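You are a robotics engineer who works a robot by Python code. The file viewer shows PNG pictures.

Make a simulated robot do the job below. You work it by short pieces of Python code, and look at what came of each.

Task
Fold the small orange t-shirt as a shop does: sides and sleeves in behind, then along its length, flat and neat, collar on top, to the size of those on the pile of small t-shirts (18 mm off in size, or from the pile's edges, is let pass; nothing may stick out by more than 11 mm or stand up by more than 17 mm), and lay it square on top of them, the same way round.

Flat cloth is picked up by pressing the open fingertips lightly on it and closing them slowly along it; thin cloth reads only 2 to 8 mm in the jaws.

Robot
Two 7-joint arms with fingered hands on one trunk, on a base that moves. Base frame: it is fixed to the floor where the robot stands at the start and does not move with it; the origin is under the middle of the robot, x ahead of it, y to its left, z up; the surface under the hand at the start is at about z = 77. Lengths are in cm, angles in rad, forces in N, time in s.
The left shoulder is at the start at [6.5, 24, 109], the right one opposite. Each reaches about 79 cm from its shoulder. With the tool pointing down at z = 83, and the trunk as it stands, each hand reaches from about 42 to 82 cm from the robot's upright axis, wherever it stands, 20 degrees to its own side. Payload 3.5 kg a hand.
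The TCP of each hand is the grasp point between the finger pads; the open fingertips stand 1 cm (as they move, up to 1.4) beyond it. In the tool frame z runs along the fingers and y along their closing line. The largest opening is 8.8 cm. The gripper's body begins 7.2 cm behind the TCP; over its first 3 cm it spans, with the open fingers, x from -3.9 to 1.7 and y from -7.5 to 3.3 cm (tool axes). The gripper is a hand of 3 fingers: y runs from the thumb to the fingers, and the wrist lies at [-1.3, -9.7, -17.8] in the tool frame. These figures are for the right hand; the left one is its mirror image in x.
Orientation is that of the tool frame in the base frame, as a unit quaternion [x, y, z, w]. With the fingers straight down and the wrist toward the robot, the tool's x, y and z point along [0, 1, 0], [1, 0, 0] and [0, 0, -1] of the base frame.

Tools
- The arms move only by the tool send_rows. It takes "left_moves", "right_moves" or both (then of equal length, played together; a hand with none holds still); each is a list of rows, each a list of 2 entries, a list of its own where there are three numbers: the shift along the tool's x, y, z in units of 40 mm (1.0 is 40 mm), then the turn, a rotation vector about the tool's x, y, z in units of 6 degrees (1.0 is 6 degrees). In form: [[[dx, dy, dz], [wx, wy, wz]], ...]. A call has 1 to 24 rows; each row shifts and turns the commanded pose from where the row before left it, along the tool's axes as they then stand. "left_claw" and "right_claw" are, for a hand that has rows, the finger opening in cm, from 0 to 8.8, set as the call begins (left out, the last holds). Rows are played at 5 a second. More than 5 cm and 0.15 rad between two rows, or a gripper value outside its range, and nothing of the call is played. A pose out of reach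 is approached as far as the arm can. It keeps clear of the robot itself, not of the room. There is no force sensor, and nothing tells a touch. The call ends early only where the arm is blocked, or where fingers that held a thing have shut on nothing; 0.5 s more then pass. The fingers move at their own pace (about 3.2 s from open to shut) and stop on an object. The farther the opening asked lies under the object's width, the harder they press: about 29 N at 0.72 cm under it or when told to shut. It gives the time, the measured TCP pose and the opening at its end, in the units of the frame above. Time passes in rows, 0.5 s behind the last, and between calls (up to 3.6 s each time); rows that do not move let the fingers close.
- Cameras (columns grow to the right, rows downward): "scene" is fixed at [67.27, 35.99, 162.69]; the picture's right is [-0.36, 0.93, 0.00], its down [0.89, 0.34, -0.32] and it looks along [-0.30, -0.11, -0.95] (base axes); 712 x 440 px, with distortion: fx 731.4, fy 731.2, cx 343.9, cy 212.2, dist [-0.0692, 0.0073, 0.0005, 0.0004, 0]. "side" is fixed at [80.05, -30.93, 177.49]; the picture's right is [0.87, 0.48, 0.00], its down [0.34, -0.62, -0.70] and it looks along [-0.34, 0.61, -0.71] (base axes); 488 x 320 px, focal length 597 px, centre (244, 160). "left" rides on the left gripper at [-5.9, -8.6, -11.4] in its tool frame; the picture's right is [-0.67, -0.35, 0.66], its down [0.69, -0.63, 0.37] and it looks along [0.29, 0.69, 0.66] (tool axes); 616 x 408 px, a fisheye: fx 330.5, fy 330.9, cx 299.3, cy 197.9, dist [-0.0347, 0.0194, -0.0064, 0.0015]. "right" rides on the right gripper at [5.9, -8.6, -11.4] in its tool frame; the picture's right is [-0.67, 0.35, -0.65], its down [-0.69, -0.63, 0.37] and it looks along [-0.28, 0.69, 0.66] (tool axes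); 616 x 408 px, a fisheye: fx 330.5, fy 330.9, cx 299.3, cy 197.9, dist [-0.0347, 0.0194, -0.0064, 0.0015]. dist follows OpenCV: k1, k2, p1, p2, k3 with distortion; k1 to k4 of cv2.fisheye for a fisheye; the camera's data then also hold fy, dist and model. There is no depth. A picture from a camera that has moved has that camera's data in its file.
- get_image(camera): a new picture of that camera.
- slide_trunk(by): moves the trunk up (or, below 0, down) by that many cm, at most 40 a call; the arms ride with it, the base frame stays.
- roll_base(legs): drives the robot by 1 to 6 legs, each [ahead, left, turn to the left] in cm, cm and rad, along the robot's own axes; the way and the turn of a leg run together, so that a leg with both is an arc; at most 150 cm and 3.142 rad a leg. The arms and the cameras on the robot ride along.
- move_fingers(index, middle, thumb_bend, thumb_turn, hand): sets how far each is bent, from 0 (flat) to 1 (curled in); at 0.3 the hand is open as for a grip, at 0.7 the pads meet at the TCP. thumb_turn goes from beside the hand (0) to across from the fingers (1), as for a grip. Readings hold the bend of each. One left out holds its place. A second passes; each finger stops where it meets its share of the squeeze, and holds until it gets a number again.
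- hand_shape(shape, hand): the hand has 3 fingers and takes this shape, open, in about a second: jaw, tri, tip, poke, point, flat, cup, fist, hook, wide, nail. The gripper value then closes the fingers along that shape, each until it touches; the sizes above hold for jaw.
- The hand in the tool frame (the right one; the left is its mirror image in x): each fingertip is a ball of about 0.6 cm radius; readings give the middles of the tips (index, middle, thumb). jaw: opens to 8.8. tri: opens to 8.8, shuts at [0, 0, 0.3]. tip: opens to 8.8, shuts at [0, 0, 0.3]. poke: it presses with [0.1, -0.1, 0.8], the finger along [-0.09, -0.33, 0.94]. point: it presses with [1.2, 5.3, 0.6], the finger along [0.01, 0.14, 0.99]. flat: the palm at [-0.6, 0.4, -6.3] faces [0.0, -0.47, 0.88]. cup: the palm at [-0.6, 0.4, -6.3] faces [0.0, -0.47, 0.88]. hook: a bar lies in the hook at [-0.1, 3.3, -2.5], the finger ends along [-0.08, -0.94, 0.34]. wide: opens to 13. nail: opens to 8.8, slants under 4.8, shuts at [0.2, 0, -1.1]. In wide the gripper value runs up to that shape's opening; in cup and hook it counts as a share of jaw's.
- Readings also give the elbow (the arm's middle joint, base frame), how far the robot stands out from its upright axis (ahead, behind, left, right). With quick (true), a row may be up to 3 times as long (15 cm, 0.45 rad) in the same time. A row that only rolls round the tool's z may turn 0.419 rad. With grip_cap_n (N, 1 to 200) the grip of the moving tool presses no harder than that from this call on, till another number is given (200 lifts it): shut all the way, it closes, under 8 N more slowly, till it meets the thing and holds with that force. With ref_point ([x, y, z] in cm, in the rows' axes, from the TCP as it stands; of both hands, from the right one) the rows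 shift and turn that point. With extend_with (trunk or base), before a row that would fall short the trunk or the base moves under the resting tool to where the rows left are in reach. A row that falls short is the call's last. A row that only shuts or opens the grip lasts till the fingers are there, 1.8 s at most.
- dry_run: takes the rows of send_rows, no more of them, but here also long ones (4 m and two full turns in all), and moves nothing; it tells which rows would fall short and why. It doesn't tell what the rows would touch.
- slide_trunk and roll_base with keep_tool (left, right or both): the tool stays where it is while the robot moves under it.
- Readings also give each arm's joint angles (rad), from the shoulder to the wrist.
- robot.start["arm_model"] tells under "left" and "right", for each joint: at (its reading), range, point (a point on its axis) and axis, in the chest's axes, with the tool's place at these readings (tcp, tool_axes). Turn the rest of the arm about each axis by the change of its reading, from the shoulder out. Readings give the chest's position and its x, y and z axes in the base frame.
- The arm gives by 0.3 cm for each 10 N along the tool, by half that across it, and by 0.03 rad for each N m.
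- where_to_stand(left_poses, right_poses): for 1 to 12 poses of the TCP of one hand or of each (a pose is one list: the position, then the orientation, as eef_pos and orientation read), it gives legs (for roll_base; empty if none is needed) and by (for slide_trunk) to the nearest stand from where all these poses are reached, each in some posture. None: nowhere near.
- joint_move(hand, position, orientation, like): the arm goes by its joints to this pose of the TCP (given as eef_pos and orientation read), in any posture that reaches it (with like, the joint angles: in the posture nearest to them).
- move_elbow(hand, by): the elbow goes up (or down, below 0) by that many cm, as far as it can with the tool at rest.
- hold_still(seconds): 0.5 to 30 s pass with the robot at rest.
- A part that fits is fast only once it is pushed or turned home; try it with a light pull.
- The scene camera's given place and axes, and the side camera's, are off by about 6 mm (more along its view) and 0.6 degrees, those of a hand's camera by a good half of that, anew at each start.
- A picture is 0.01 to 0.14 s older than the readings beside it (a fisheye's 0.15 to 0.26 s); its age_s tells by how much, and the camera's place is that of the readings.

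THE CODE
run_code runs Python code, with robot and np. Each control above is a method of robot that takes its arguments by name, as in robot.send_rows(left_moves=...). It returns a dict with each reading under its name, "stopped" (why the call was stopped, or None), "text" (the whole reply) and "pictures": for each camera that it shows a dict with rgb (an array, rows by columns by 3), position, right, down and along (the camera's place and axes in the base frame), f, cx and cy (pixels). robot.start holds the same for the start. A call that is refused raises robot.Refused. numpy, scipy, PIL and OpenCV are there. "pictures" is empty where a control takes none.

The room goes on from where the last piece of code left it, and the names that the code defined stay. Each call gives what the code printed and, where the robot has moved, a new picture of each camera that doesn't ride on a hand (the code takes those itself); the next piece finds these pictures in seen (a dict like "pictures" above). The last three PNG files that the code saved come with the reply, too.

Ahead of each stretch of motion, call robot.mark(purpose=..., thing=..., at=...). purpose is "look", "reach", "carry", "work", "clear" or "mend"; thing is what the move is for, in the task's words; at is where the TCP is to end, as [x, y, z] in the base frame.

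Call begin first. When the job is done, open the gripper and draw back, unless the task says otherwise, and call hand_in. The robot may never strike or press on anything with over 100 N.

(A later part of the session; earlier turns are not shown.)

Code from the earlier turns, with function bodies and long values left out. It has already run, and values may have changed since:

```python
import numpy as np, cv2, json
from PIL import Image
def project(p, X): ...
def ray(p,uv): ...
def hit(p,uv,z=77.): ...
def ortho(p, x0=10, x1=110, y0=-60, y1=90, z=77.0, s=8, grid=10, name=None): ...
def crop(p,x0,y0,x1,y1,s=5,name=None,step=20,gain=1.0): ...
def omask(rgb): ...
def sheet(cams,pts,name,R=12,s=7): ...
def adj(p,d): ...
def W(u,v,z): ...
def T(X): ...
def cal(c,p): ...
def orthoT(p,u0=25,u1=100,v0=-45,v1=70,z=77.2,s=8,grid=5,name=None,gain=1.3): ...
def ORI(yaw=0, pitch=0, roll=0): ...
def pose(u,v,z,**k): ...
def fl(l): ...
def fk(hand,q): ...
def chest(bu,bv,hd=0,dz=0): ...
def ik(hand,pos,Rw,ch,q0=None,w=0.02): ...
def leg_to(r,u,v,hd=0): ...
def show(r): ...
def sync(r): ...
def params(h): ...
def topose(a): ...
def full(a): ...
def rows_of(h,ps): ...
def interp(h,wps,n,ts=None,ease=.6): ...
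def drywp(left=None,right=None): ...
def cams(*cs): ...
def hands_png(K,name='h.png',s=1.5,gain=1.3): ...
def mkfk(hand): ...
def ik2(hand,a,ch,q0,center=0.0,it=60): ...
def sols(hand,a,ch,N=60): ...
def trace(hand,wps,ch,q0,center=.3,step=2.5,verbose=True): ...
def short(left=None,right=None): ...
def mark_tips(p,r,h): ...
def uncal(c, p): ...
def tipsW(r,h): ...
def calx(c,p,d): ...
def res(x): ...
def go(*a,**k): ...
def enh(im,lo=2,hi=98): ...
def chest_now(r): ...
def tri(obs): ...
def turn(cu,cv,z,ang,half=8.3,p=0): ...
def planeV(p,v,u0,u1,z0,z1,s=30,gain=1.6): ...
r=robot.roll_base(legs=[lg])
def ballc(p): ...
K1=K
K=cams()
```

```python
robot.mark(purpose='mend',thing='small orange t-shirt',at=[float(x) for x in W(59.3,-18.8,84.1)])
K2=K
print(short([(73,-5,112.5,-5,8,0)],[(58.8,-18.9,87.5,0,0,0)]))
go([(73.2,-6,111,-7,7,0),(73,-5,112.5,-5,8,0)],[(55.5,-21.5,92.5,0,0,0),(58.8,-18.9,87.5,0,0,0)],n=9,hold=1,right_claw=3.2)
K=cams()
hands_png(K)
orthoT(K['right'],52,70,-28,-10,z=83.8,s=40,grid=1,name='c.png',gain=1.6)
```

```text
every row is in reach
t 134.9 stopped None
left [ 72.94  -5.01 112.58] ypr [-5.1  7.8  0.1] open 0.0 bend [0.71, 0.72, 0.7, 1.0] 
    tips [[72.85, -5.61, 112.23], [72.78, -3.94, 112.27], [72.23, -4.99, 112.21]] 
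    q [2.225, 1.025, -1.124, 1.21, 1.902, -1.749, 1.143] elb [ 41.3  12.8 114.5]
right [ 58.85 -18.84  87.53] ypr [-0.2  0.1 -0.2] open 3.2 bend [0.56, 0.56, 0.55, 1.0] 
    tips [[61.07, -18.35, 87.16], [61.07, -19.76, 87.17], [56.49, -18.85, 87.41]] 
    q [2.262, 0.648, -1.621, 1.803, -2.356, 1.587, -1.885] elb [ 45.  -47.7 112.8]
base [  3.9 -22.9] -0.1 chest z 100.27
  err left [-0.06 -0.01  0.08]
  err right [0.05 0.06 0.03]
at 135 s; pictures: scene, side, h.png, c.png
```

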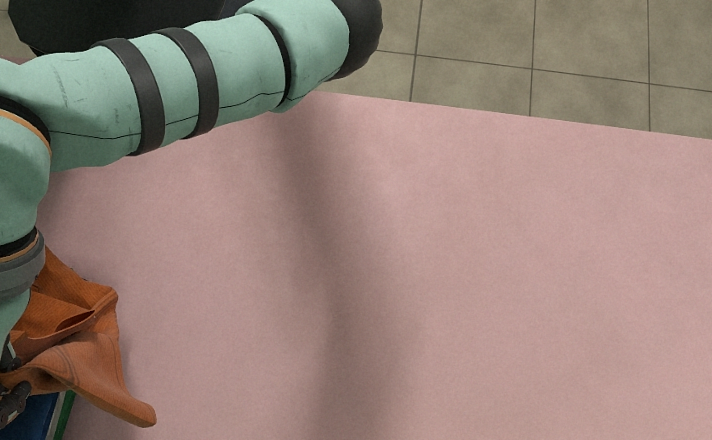

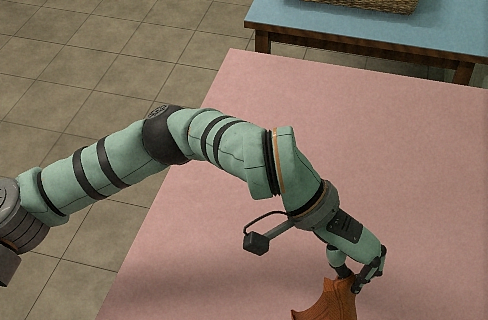

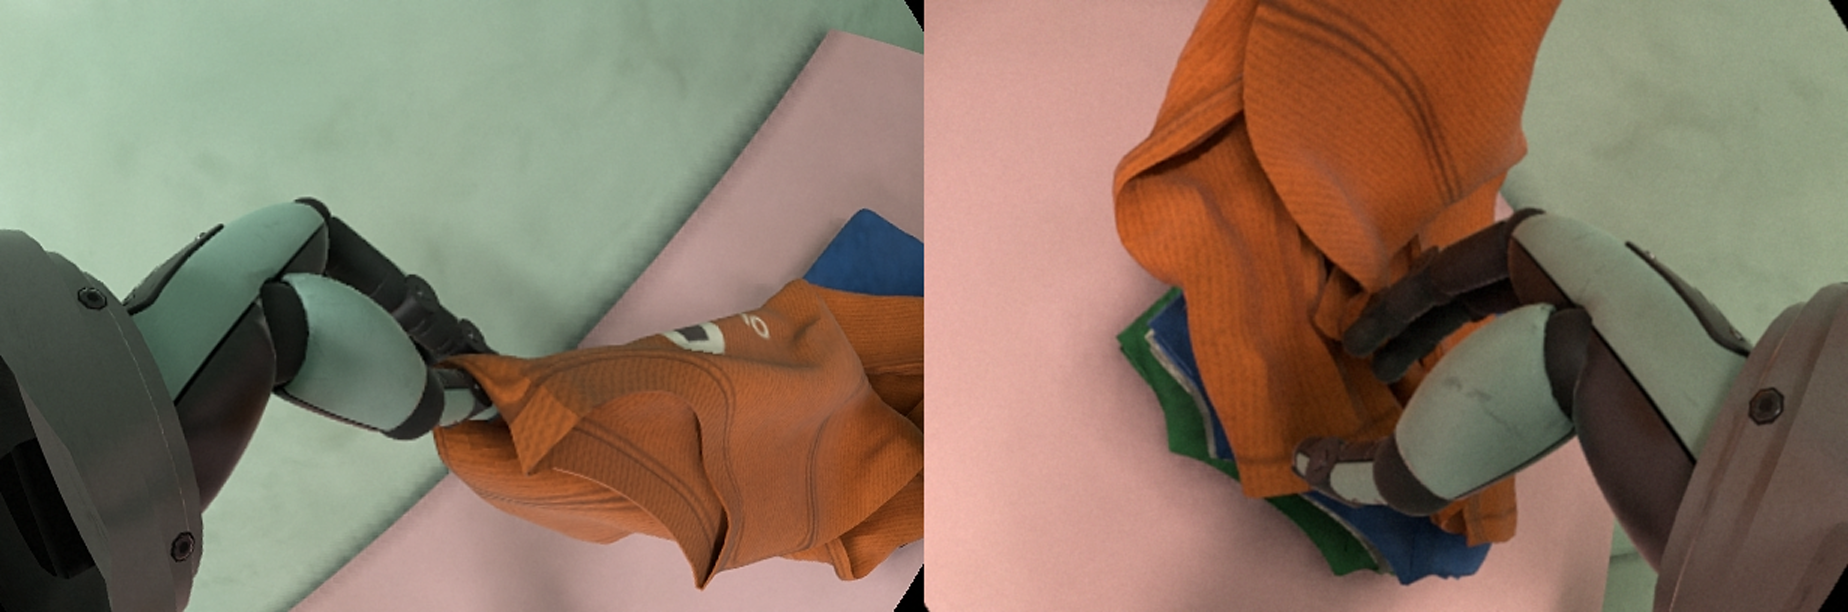

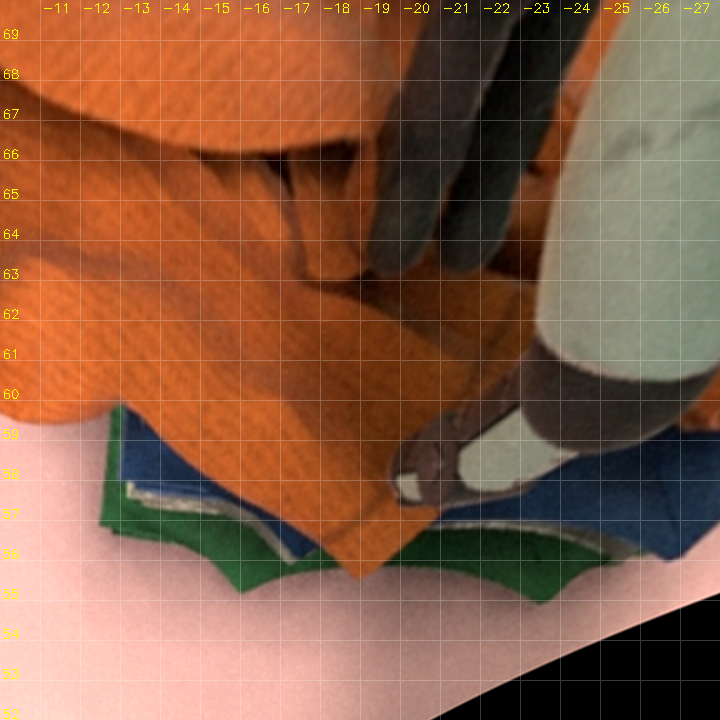

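```python
go(None,[(58.9,-18.6,85.4,0,0,0),(59.4,-18.4,84.1,0,0,0)],n=6,hold=0)
K=cams('right')
crop(K['right'],170,150,400,380,s=4,name='a.png',gain=1.8)
```

```text
t 136.6 stopped None
left [ 72.8   -5.05 112.66] ypr [-5.1  7.8  0.1] open 0.0 bend [0.71, 0.72, 0.7, 1.0] 
    tips [[72.72, -5.65, 112.31], [72.65, -3.98, 112.35], [72.1, -5.03, 112.29]] 
    q [2.224, 1.025, -1.124, 1.208, 1.902, -1.747, 1.143] elb [ 41.3  12.8 114.5]
right [ 59.27 -18.36  84.42] ypr [-0.2  0.3 -0.2] open 3.2 bend [0.57, 0.56, 0.56, 1.0] 
    tips [[61.45, -17.85, 84.19], [61.38, -19.28, 84.1], [56.91, -18.38, 84.3]] 
    q [2.21, 0.604, -1.655, 1.778, -2.41, 1.55, -1.834] elb [ 45.7 -46.8 111. ]
base [  3.9 -22.9] -0.1 chest z 100.3
  err right [-0.13  0.04  0.32]
at 137 s; pictures: scene, side, a.png
```

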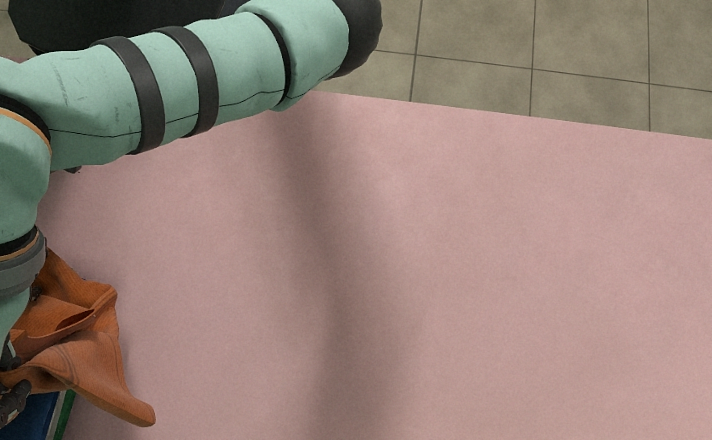

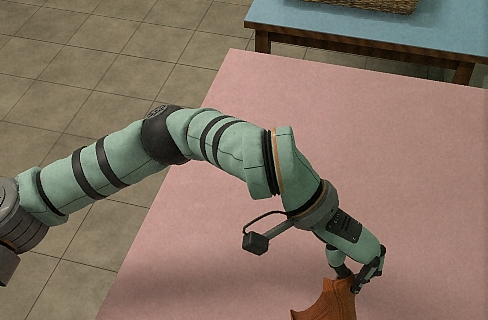

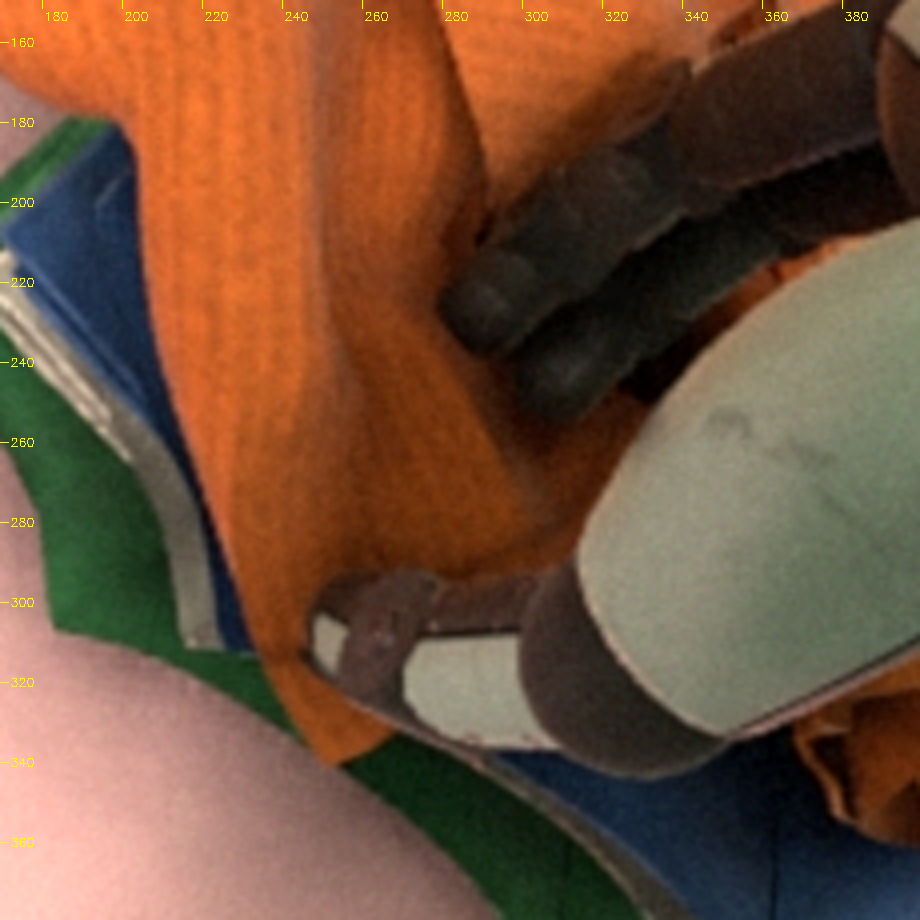

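```python
go(None,[(58.9,-18.4,84.1,0,4,0)],n=6,ease=0,hold=4,right_claw=0)
K=cams('right')
crop(K['right'],170,150,400,380,s=4,name='a.png',gain=1.8)
```

```text
t 139.6 stopped None
left [ 72.88  -5.   112.62] ypr [-5.1  7.8  0.1] open 0.0 bend [0.71, 0.72, 0.7, 1.0] 
    tips [[72.79, -5.6, 112.27], [72.72, -3.93, 112.31], [72.17, -4.99, 112.25]] 
    q [2.224, 1.025, -1.124, 1.206, 1.902, -1.749, 1.141] elb [ 41.3  12.8 114.5]
right [ 58.93 -18.31  84.45] ypr [-0.   3.9 -0.1] open 0.0 bend [0.71, 0.72, 0.63, 1.0] 
    tips [[58.89, -17.82, 84.22], [58.96, -19.35, 84.11], [57.53, -18.32, 84.15]] 
    q [2.227, 0.602, -1.679, 1.833, -2.485, 1.569, -1.765] elb [ 45.6 -46.6 111.4]
base [  3.9 -22.9] -0.1 chest z 100.28
  err right [0.03 0.09 0.35]
at 140 s; pictures: scene, side, a.png
```

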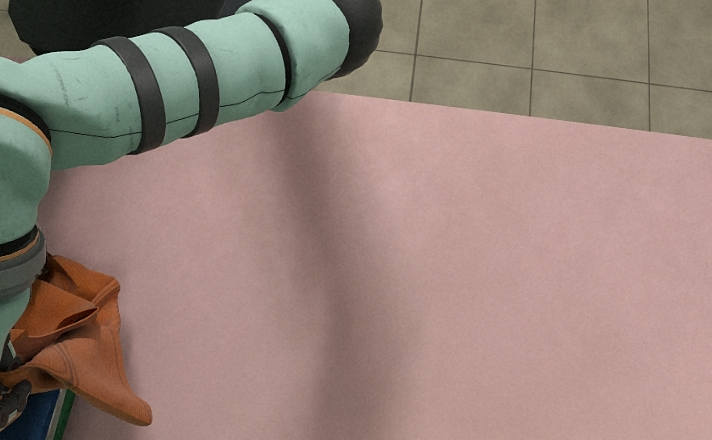

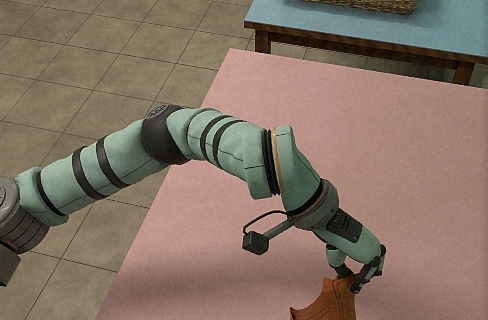

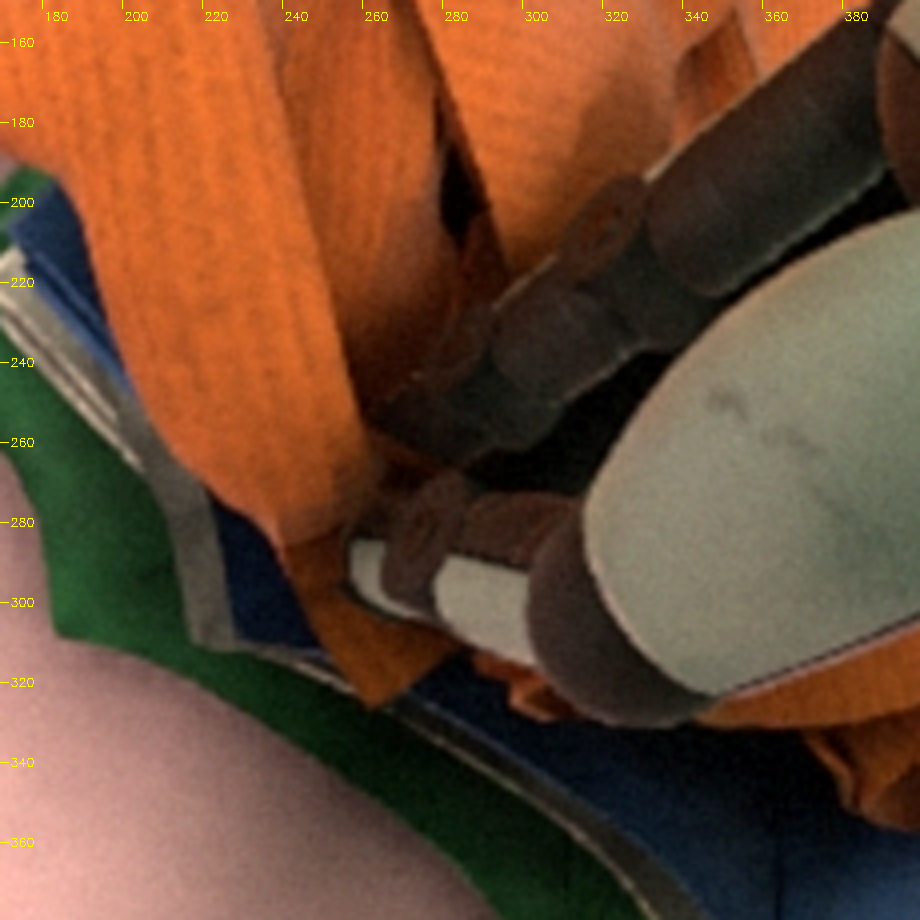

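```python
robot.mark(purpose='mend',thing='small orange t-shirt',at=[float(x) for x in W(48,-43,117)])
L=[(71,-4,113.5,-3,9,0),(63,-1,116,5,12,0)]; R=[(58,-19.5,91,0,4,0),(55,-30,106,5,10,0)]
print(short(L+[(48,-1,118,15,25,0)],R+[(48,-43,118,10,25,0)]))
go(L,R,n=14,hold=1)
K=cams()
hands_png(K)
```

```text
every row is in reach
t 143.6 stopped None
left [ 62.91  -1.08 116.1 ] ypr [ 5.2 12.2 -0.1] open 0.0 bend [0.71, 0.72, 0.7, 1.0] 
    tips [[62.96, -1.68, 115.75], [62.59, -0.05, 115.77], [62.18, -1.05, 115.59]] 
    q [2.388, 1.318, -1.215, 1.658, 2.044, -1.941, 1.573] elb [ 34.8  19.2 117.1]
right [ 55.05 -29.94 105.98] ypr [ 4.8  9.8 -0. ] open 0.0 bend [0.71, 0.71, 0.63, 1.0] 
    tips [[54.99, -29.45, 105.74], [55.17, -30.95, 105.61], [53.8, -30.04, 105.54]] 
    q [2.557, 1.157, -1.491, 2.066, -2.169, 1.679, -2.229] elb [ 35.8 -60.3 120.5]
base [  3.9 -22.9] -0.1 chest z 100.26
  err left [-0.09 -0.08  0.1 ]
  err right [ 0.05  0.06 -0.02]
at 145 s; pictures: scene, side, h.png
```

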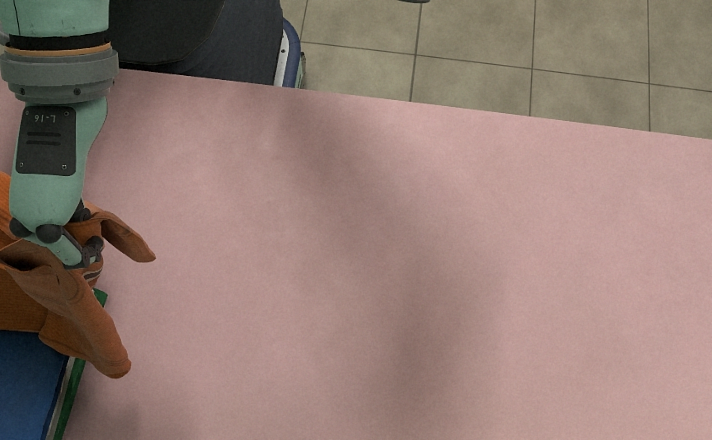

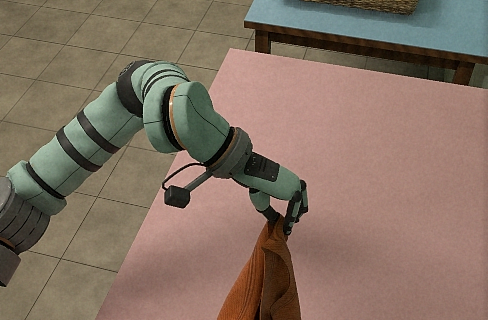

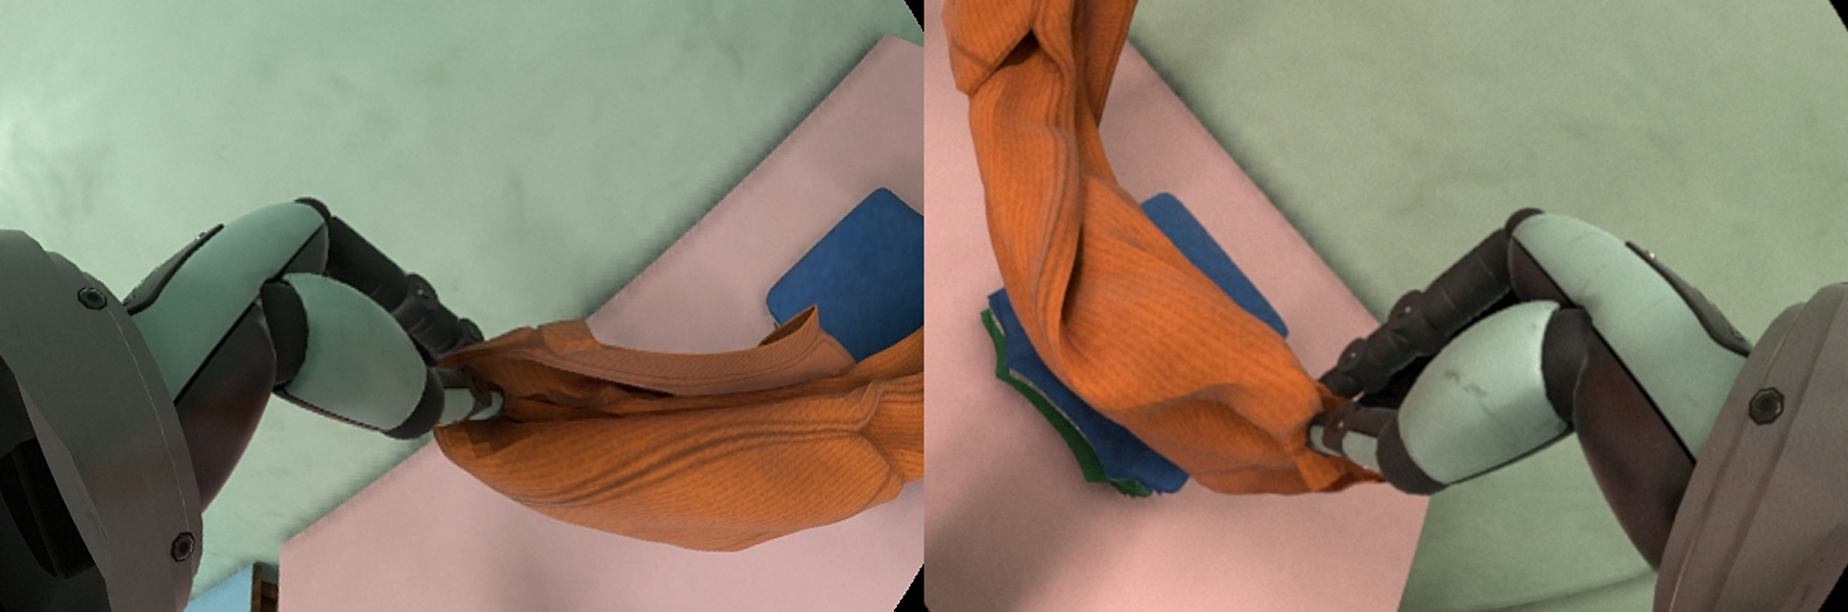

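```python
go([(48,-1,119,15,25,0)],[(48,-43,119,10,25,0)],n=12,hold=2)
K=cams()
hands_png(K)
```

```text
t 147.8 stopped None
left [ 47.89  -1.17 119.08] ypr [15.  24.7  0.2] open 0.0 bend [0.71, 0.72, 0.7, 1.0] 
    tips [[48.12, -1.74, 118.74], [47.47, -0.2, 118.72], [47.3, -1.24, 118.42]] 
    q [2.761, 1.492, -1.29, 2.155, 2.377, -2.363, 2.243] elb [ 27.4  21.9 120.1]
right [ 48.02 -42.99 118.98] ypr [ 9.7 24.9  0.1] open 0.0 bend [0.71, 0.71, 0.64, 1.0] 
    tips [[47.98, -42.5, 118.75], [48.32, -43.97, 118.63], [46.94, -43.17, 118.23]] 
    q [2.653, 1.66, -1.197, 2.161, -2.059, 1.78, -2.691] elb [ 25.1 -70.9 116.7]
base [  3.9 -22.9] -0.1 chest z 100.31
  err left [-0.11 -0.17  0.08]
  err right [ 0.02  0.01 -0.02]
at 149 s; pictures: scene, side, h.png
```

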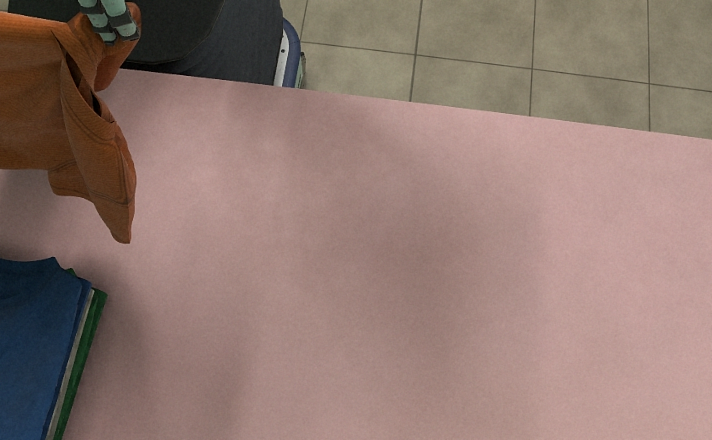

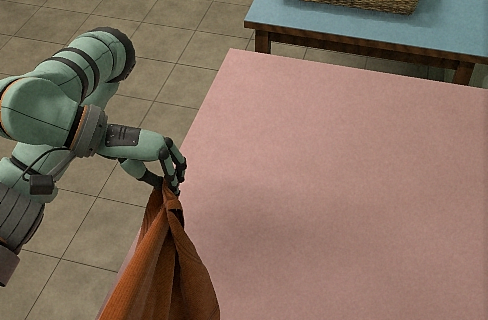

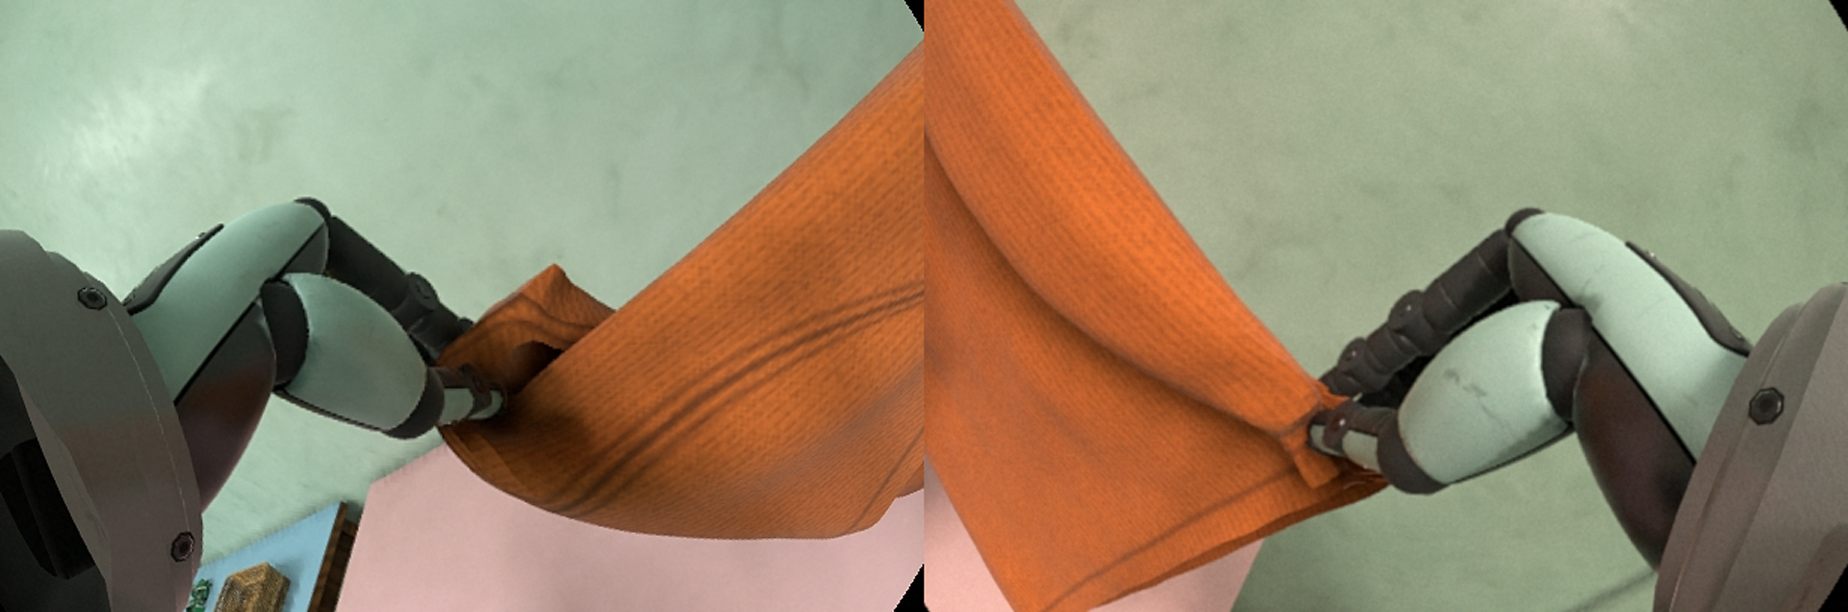

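```python
robot.mark(purpose='mend',thing='small orange t-shirt',at=[float(x) for x in W(47.6,11.6,119)])
r=robot.roll_base(legs=[leg_to(r,3.5,31.7,0)]); sync(r); show(r)
K=cams()
Image.fromarray(cv2.resize(np.clip(K['scene']['rgb']*1.3,0,255).astype(np.uint8),None,fx=2,fy=2,interpolation=cv2.INTER_CUBIC)).save('sc.png')
Image.fromarray(cv2.resize(np.clip(K['side']['rgb']*1.3,0,255).astype(np.uint8),None,fx=3,fy=3,interpolation=cv2.INTER_CUBIC)).save('sd.png')
hands_png(K)
```

```text
t 153.0 stopped None
left [ 47.82  53.49 119.13] ypr [14.7 24.9  0.2] open 0.0 bend [0.71, 0.72, 0.7, 1.0] 
    tips [[48.04, 52.91, 118.79], [47.4, 54.46, 118.77], [47.23, 53.42, 118.47]] 
    q [2.761, 1.492, -1.29, 2.155, 2.379, -2.363, 2.243] elb [ 27.4  76.9 120.2]
right [ 47.75  11.69 118.95] ypr [ 9.3 24.9  0.1] open 0.0 bend [0.71, 0.71, 0.64, 1.0] 
    tips [[47.71, 12.18, 118.72], [48.04, 10.7, 118.6], [46.67, 11.51, 118.2]] 
    q [2.653, 1.66, -1.197, 2.161, -2.059, 1.782, -2.691] elb [ 24.8 -15.9 116.7]
base [ 3.5 32.4] -0.6 chest z 100.31
at 154 s; pictures: scene, side, sc.png, sd.png, h.png
```

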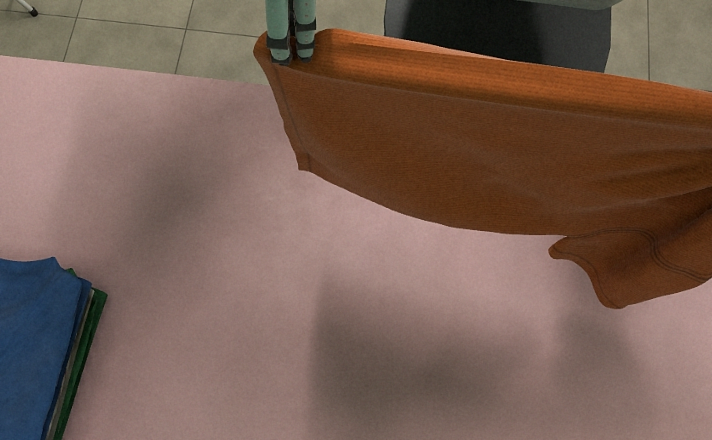

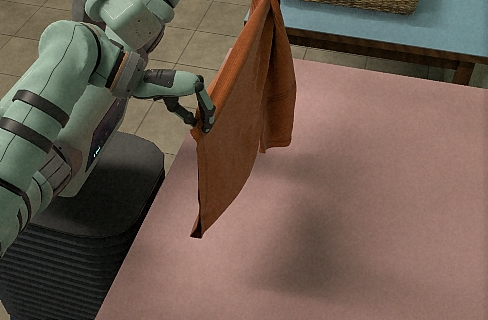

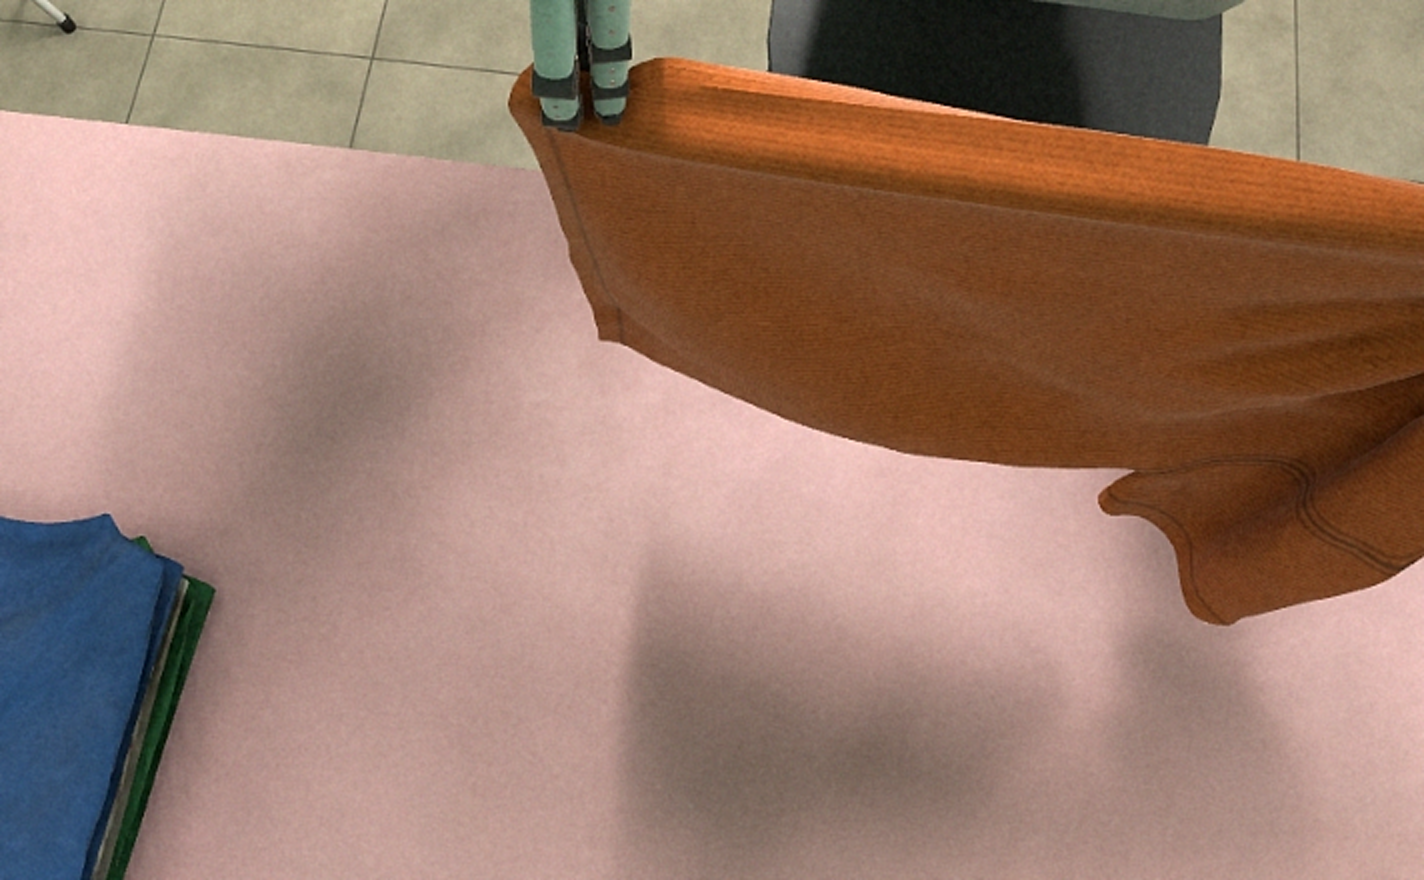

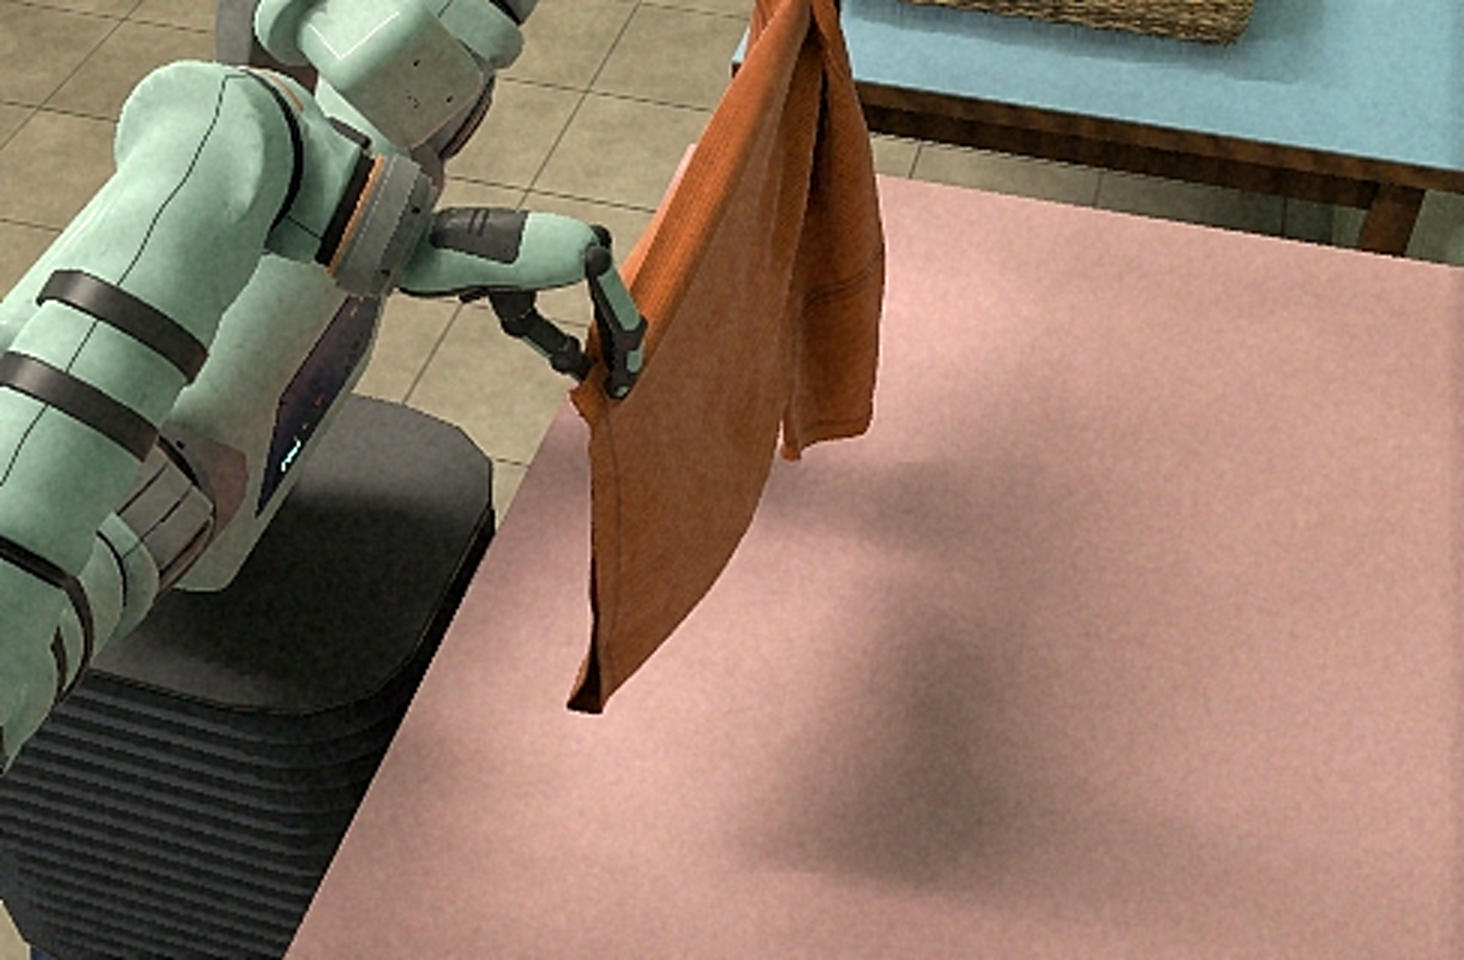

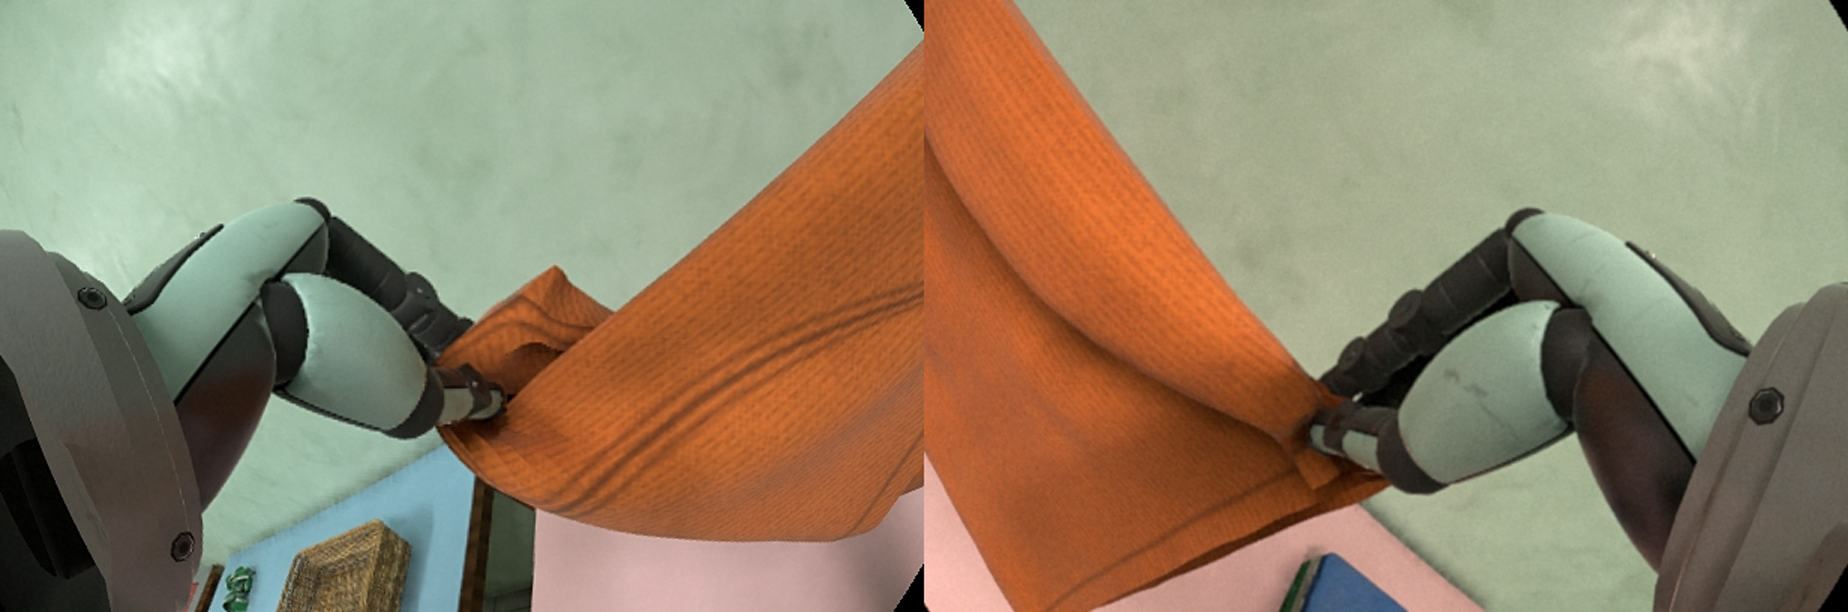

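```python
print('hem B',tri([(K['scene'],(300,169)),(K['side'],(200,237))]))
print('sleeve top',tri([(K['scene'],(612,309)),(K['side'],(290,144))]))
print('sleeve low',tri([(K['scene'],(552,254)),(K['side'],(264,152))]))
crop(K['scene'],230,0,400,200,s=5,name='a.png',gain=1.8)
crop(K['side'],170,0,320,250,s=4,name='b.png',gain=1.8)
for y in (45,60,75,90):
    print(y,short([(44,53.5,116,y,20,0)],[(46,11,121,10,25,0)]))
```

```text
hem B (array([46.22, 10.41, 92.9 ]), [1.1, 0.6])
sleeve top (array([54.79, 45.93, 84.65]), [0.3, 0.2])
sleeve low (array([50.72, 37.95, 88.75]), [0.7, 0.4])
45 left hand would fall short: row 1 (row 1: joint 1, 5 at its end (1 is at the shoulder); short by 1.8 cm and 0.192 rad; another pos
60 left hand would fall short: row 1 (row 1: joint 1, 5, 6, 7 at its end (1 is at the shoulder); short by 2.7 cm and 0.419 rad; the l
75 left hand would fall short: row 1 (row 1: joint 1, 5, 6, 7 at its end (1 is at the shoulder); short by 3.2 cm and 0.663 rad; the l
90 left hand would fall short: row 1 (row 1: joint 1, 5, 6, 7 at its end (1 is at the shoulder); short by 3.4 cm and 0.925 rad; the l
at 159 s; pictures: scene, side, a.png, b.png
```

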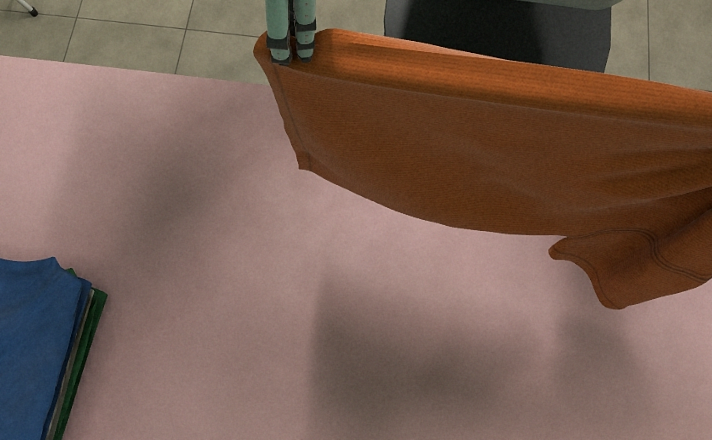

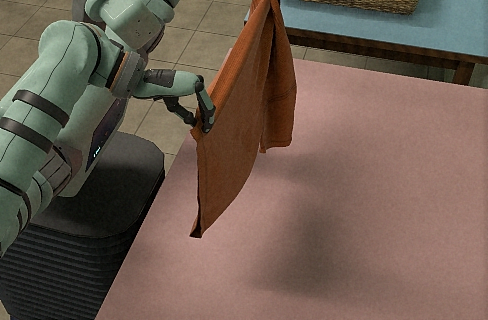

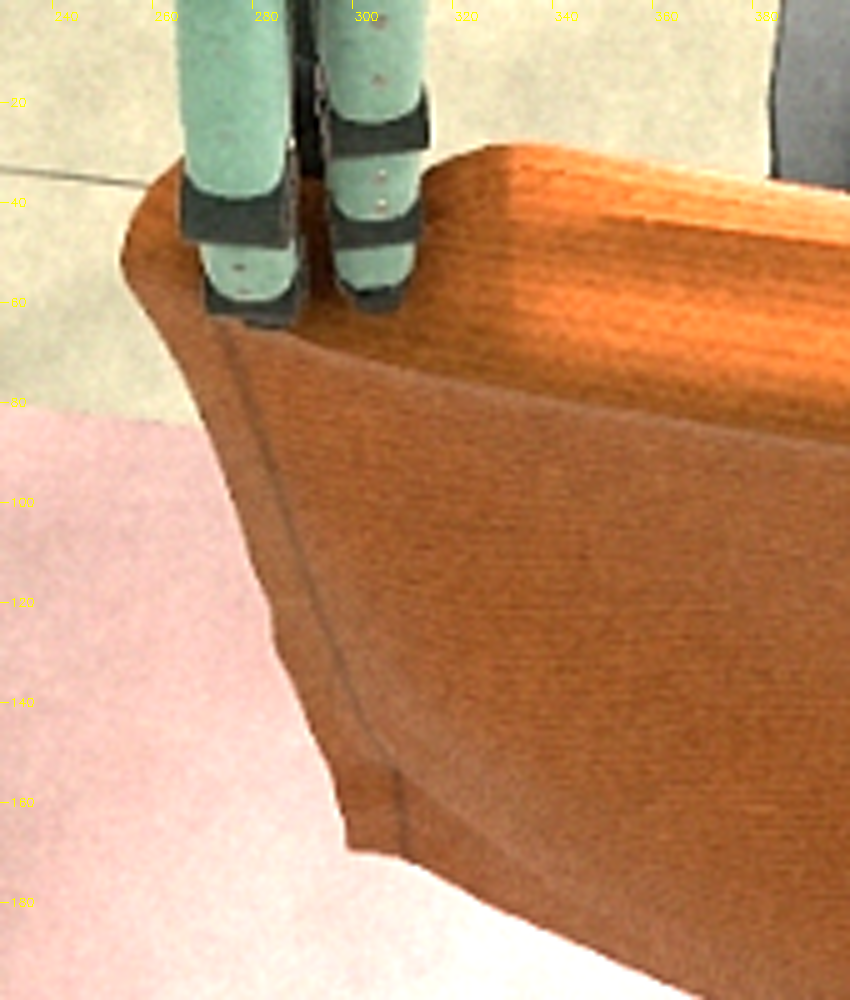

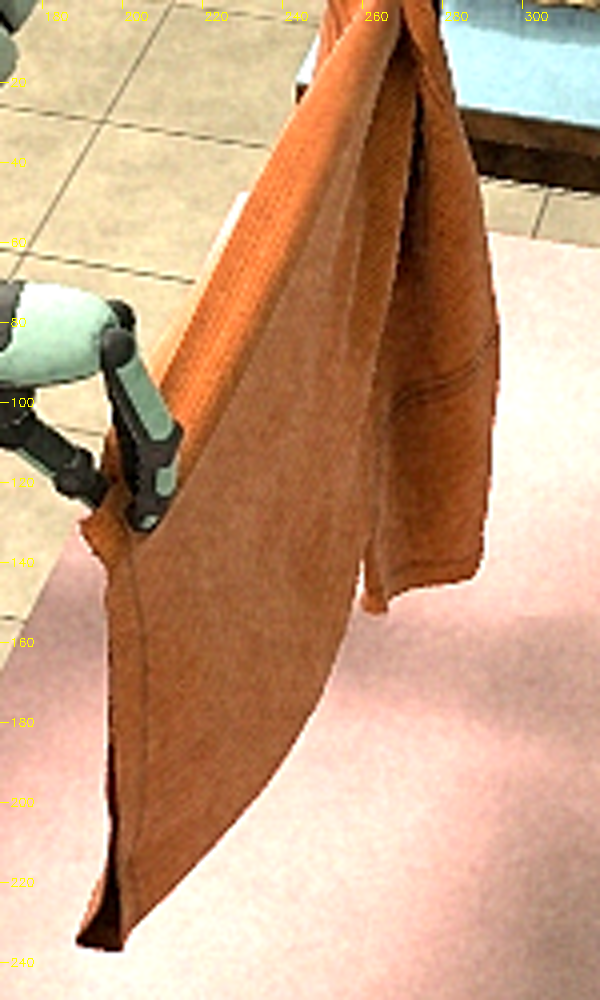

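```python
vl,vr=53.6,11.5
A_L=[(38,vl,113.5,15,-12,0)]; A_R=[(38,vr,113.5,5,-12,0)]
print(short(A_L,A_R))
for yl in (25,35,45):
    B_L=[(47,vl,109.8,yl-8,-5,0),(57,vl,101.5,yl,2,0),(67,vl,92.5,yl,10,0),(75,vl,85.3,yl,16,0),(81,vl,80.3,yl,20,0)]
    B_R=[(47,vr,109.8,5,-5,0),(57,vr,101.5,5,2,0),(67,vr,92.5,5,10,0),(75,vr,85.3,5,16,0),(81,vr,80.3,5,20,0)]
    print(yl,short(A_L+B_L,A_R+B_R))
```

```text
left hand would fall short: row 1 (row 1: joint 1, 5 at its end (1 is at the shoulder); short by 4.0 cm and 0.227 rad; another pos
25 left hand would fall short: row 1 (row 1: joint 1, 5 at its end (1 is at the shoulder); short by 4.0 cm and 0.227 rad; another pos
35 left hand would fall short: row 1 (row 1: joint 1, 5 at its end (1 is at the shoulder); short by 4.0 cm and 0.227 rad; another pos
45 left hand would fall short: row 1, 2 (row 1: joint 1, 5 at its end (1 is at the shoulder); short by 4.0 cm and 0.227 rad; another
at 164 s; pictures: scene, side
```

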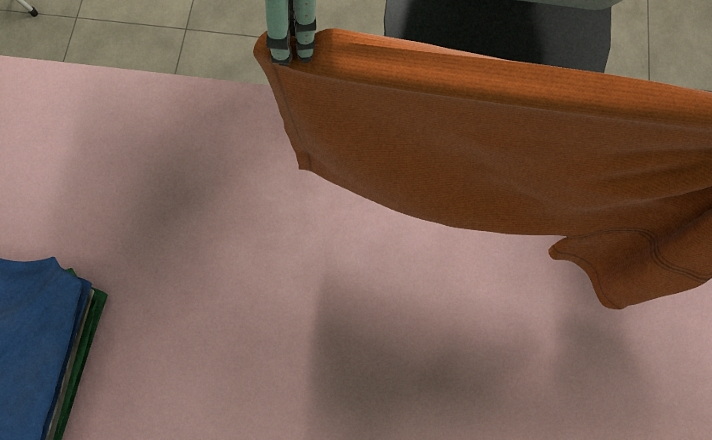

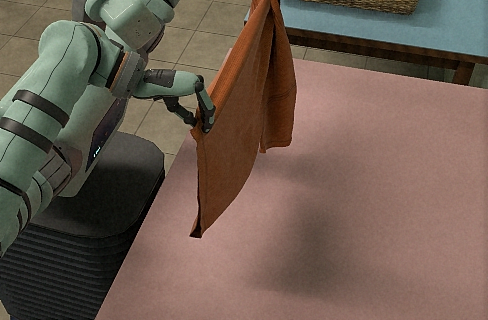

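```python
for u,y,p in [(41,15,5),(41,0,5),(41,0,15),(39,0,5),(39,-10,0),(42,10,12),(43,15,15)]:
    print(u,y,p,short([(u,vl,112.5,y,p,0)],[(u,vr,112.5,5,p,0)])[:200])
for u,p in [(81,20),(83,25),(85,30)]:
    print(u,short([(60,vl,98,30,10,0),(u,vl,80.5,35,p,0)],[(60,vr,98,5,10,0),(u,vr,80.5,5,p,0)])[:260])
```

```text
41 15 5 every row is in reach
41 0 5 every row is in reach
41 0 15 every row is in reach
39 0 5 every row is in reach
39 -10 0 every row is in reach
42 10 12 every row is in reach
43 15 15 every row is in reach
81 every row is in reach
83 every row is in reach
85 right hand would fall short: row 2 (row 2: joint 5 at its end (1 is at the shoulder); short by 0.9 cm and 0.017 rad; another postu
at 166 s; pictures: scene, side
```

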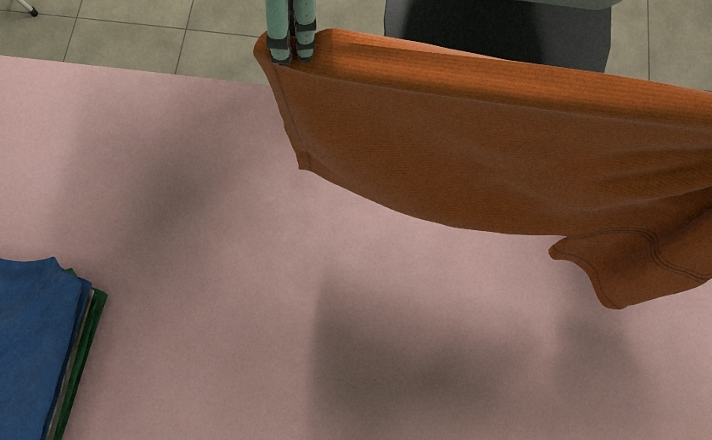

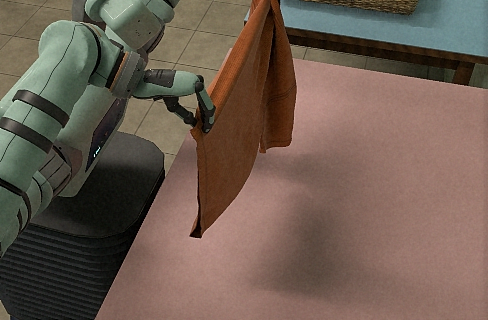

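```python
robot.mark(purpose='mend',thing='small orange t-shirt',at=[float(x) for x in W(82,11.5,80.5)])
L=[(42,vl,115,12,12,0),(40.5,vl,111.8,12,6,0),(48,vl,109.5,25,6,0),(58,vl,102.5,38,8,0)]
R=[(42,vr,115,7,12,0),(40.5,vr,111.8,5,6,0),(48,vr,109.5,5,6,0),(58,vr,102.5,5,8,0)]
print(short(L,R))
go(L,R,n=20,hold=1)
K=cams()
```

```text
every row is in reach
t 170.4 stopped None
left [ 57.97  53.73 102.49] ypr [38.   7.9 -0. ] open 0.0 bend [0.71, 0.72, 0.7, 1.0] 
    tips [[58.32, 53.23, 102.14], [57.12, 54.41, 102.18], [57.44, 53.46, 102.13]] 
    q [2.429, 1.297, -1.55, 2.037, 2.208, -2.265, 2.618] elb [ 35.4  73.5 117.2]
right [ 57.92  11.71 102.54] ypr [ 4.9  8.  -0.1] open 0.0 bend [0.71, 0.71, 0.64, 1.0] 
    tips [[57.86, 12.2, 102.3], [58.03, 10.7, 102.17], [56.66, 11.6, 102.14]] 
    q [2.244, 1.527, -1.347, 2.122, -2.171, 1.562, -2.524] elb [ 31.  -14.7 113.6]
base [ 3.5 32.4] -0.6 chest z 100.3
  err left [-0.03  0.13 -0.01]
  err right [-0.08  0.21  0.04]
at 172 s; pictures: scene, side
```

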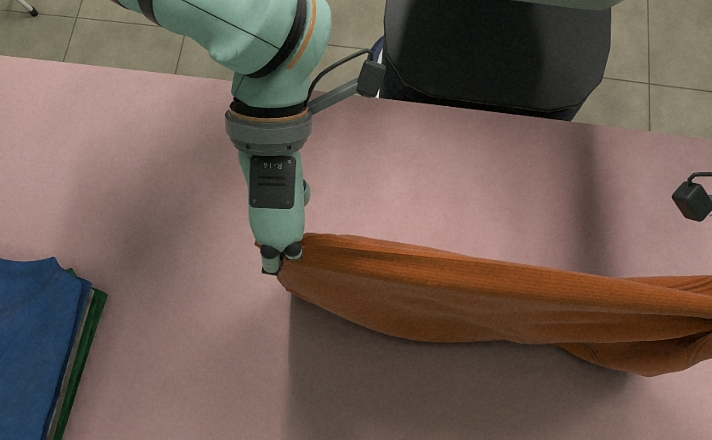

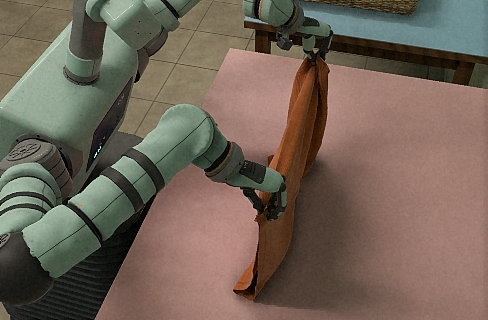

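```python
hands_png(K)
crop(K['side'],210,30,360,320,s=4,name='b.png',gain=1.7)
```

```text
at 172 s; pictures: h.png, b.png
```

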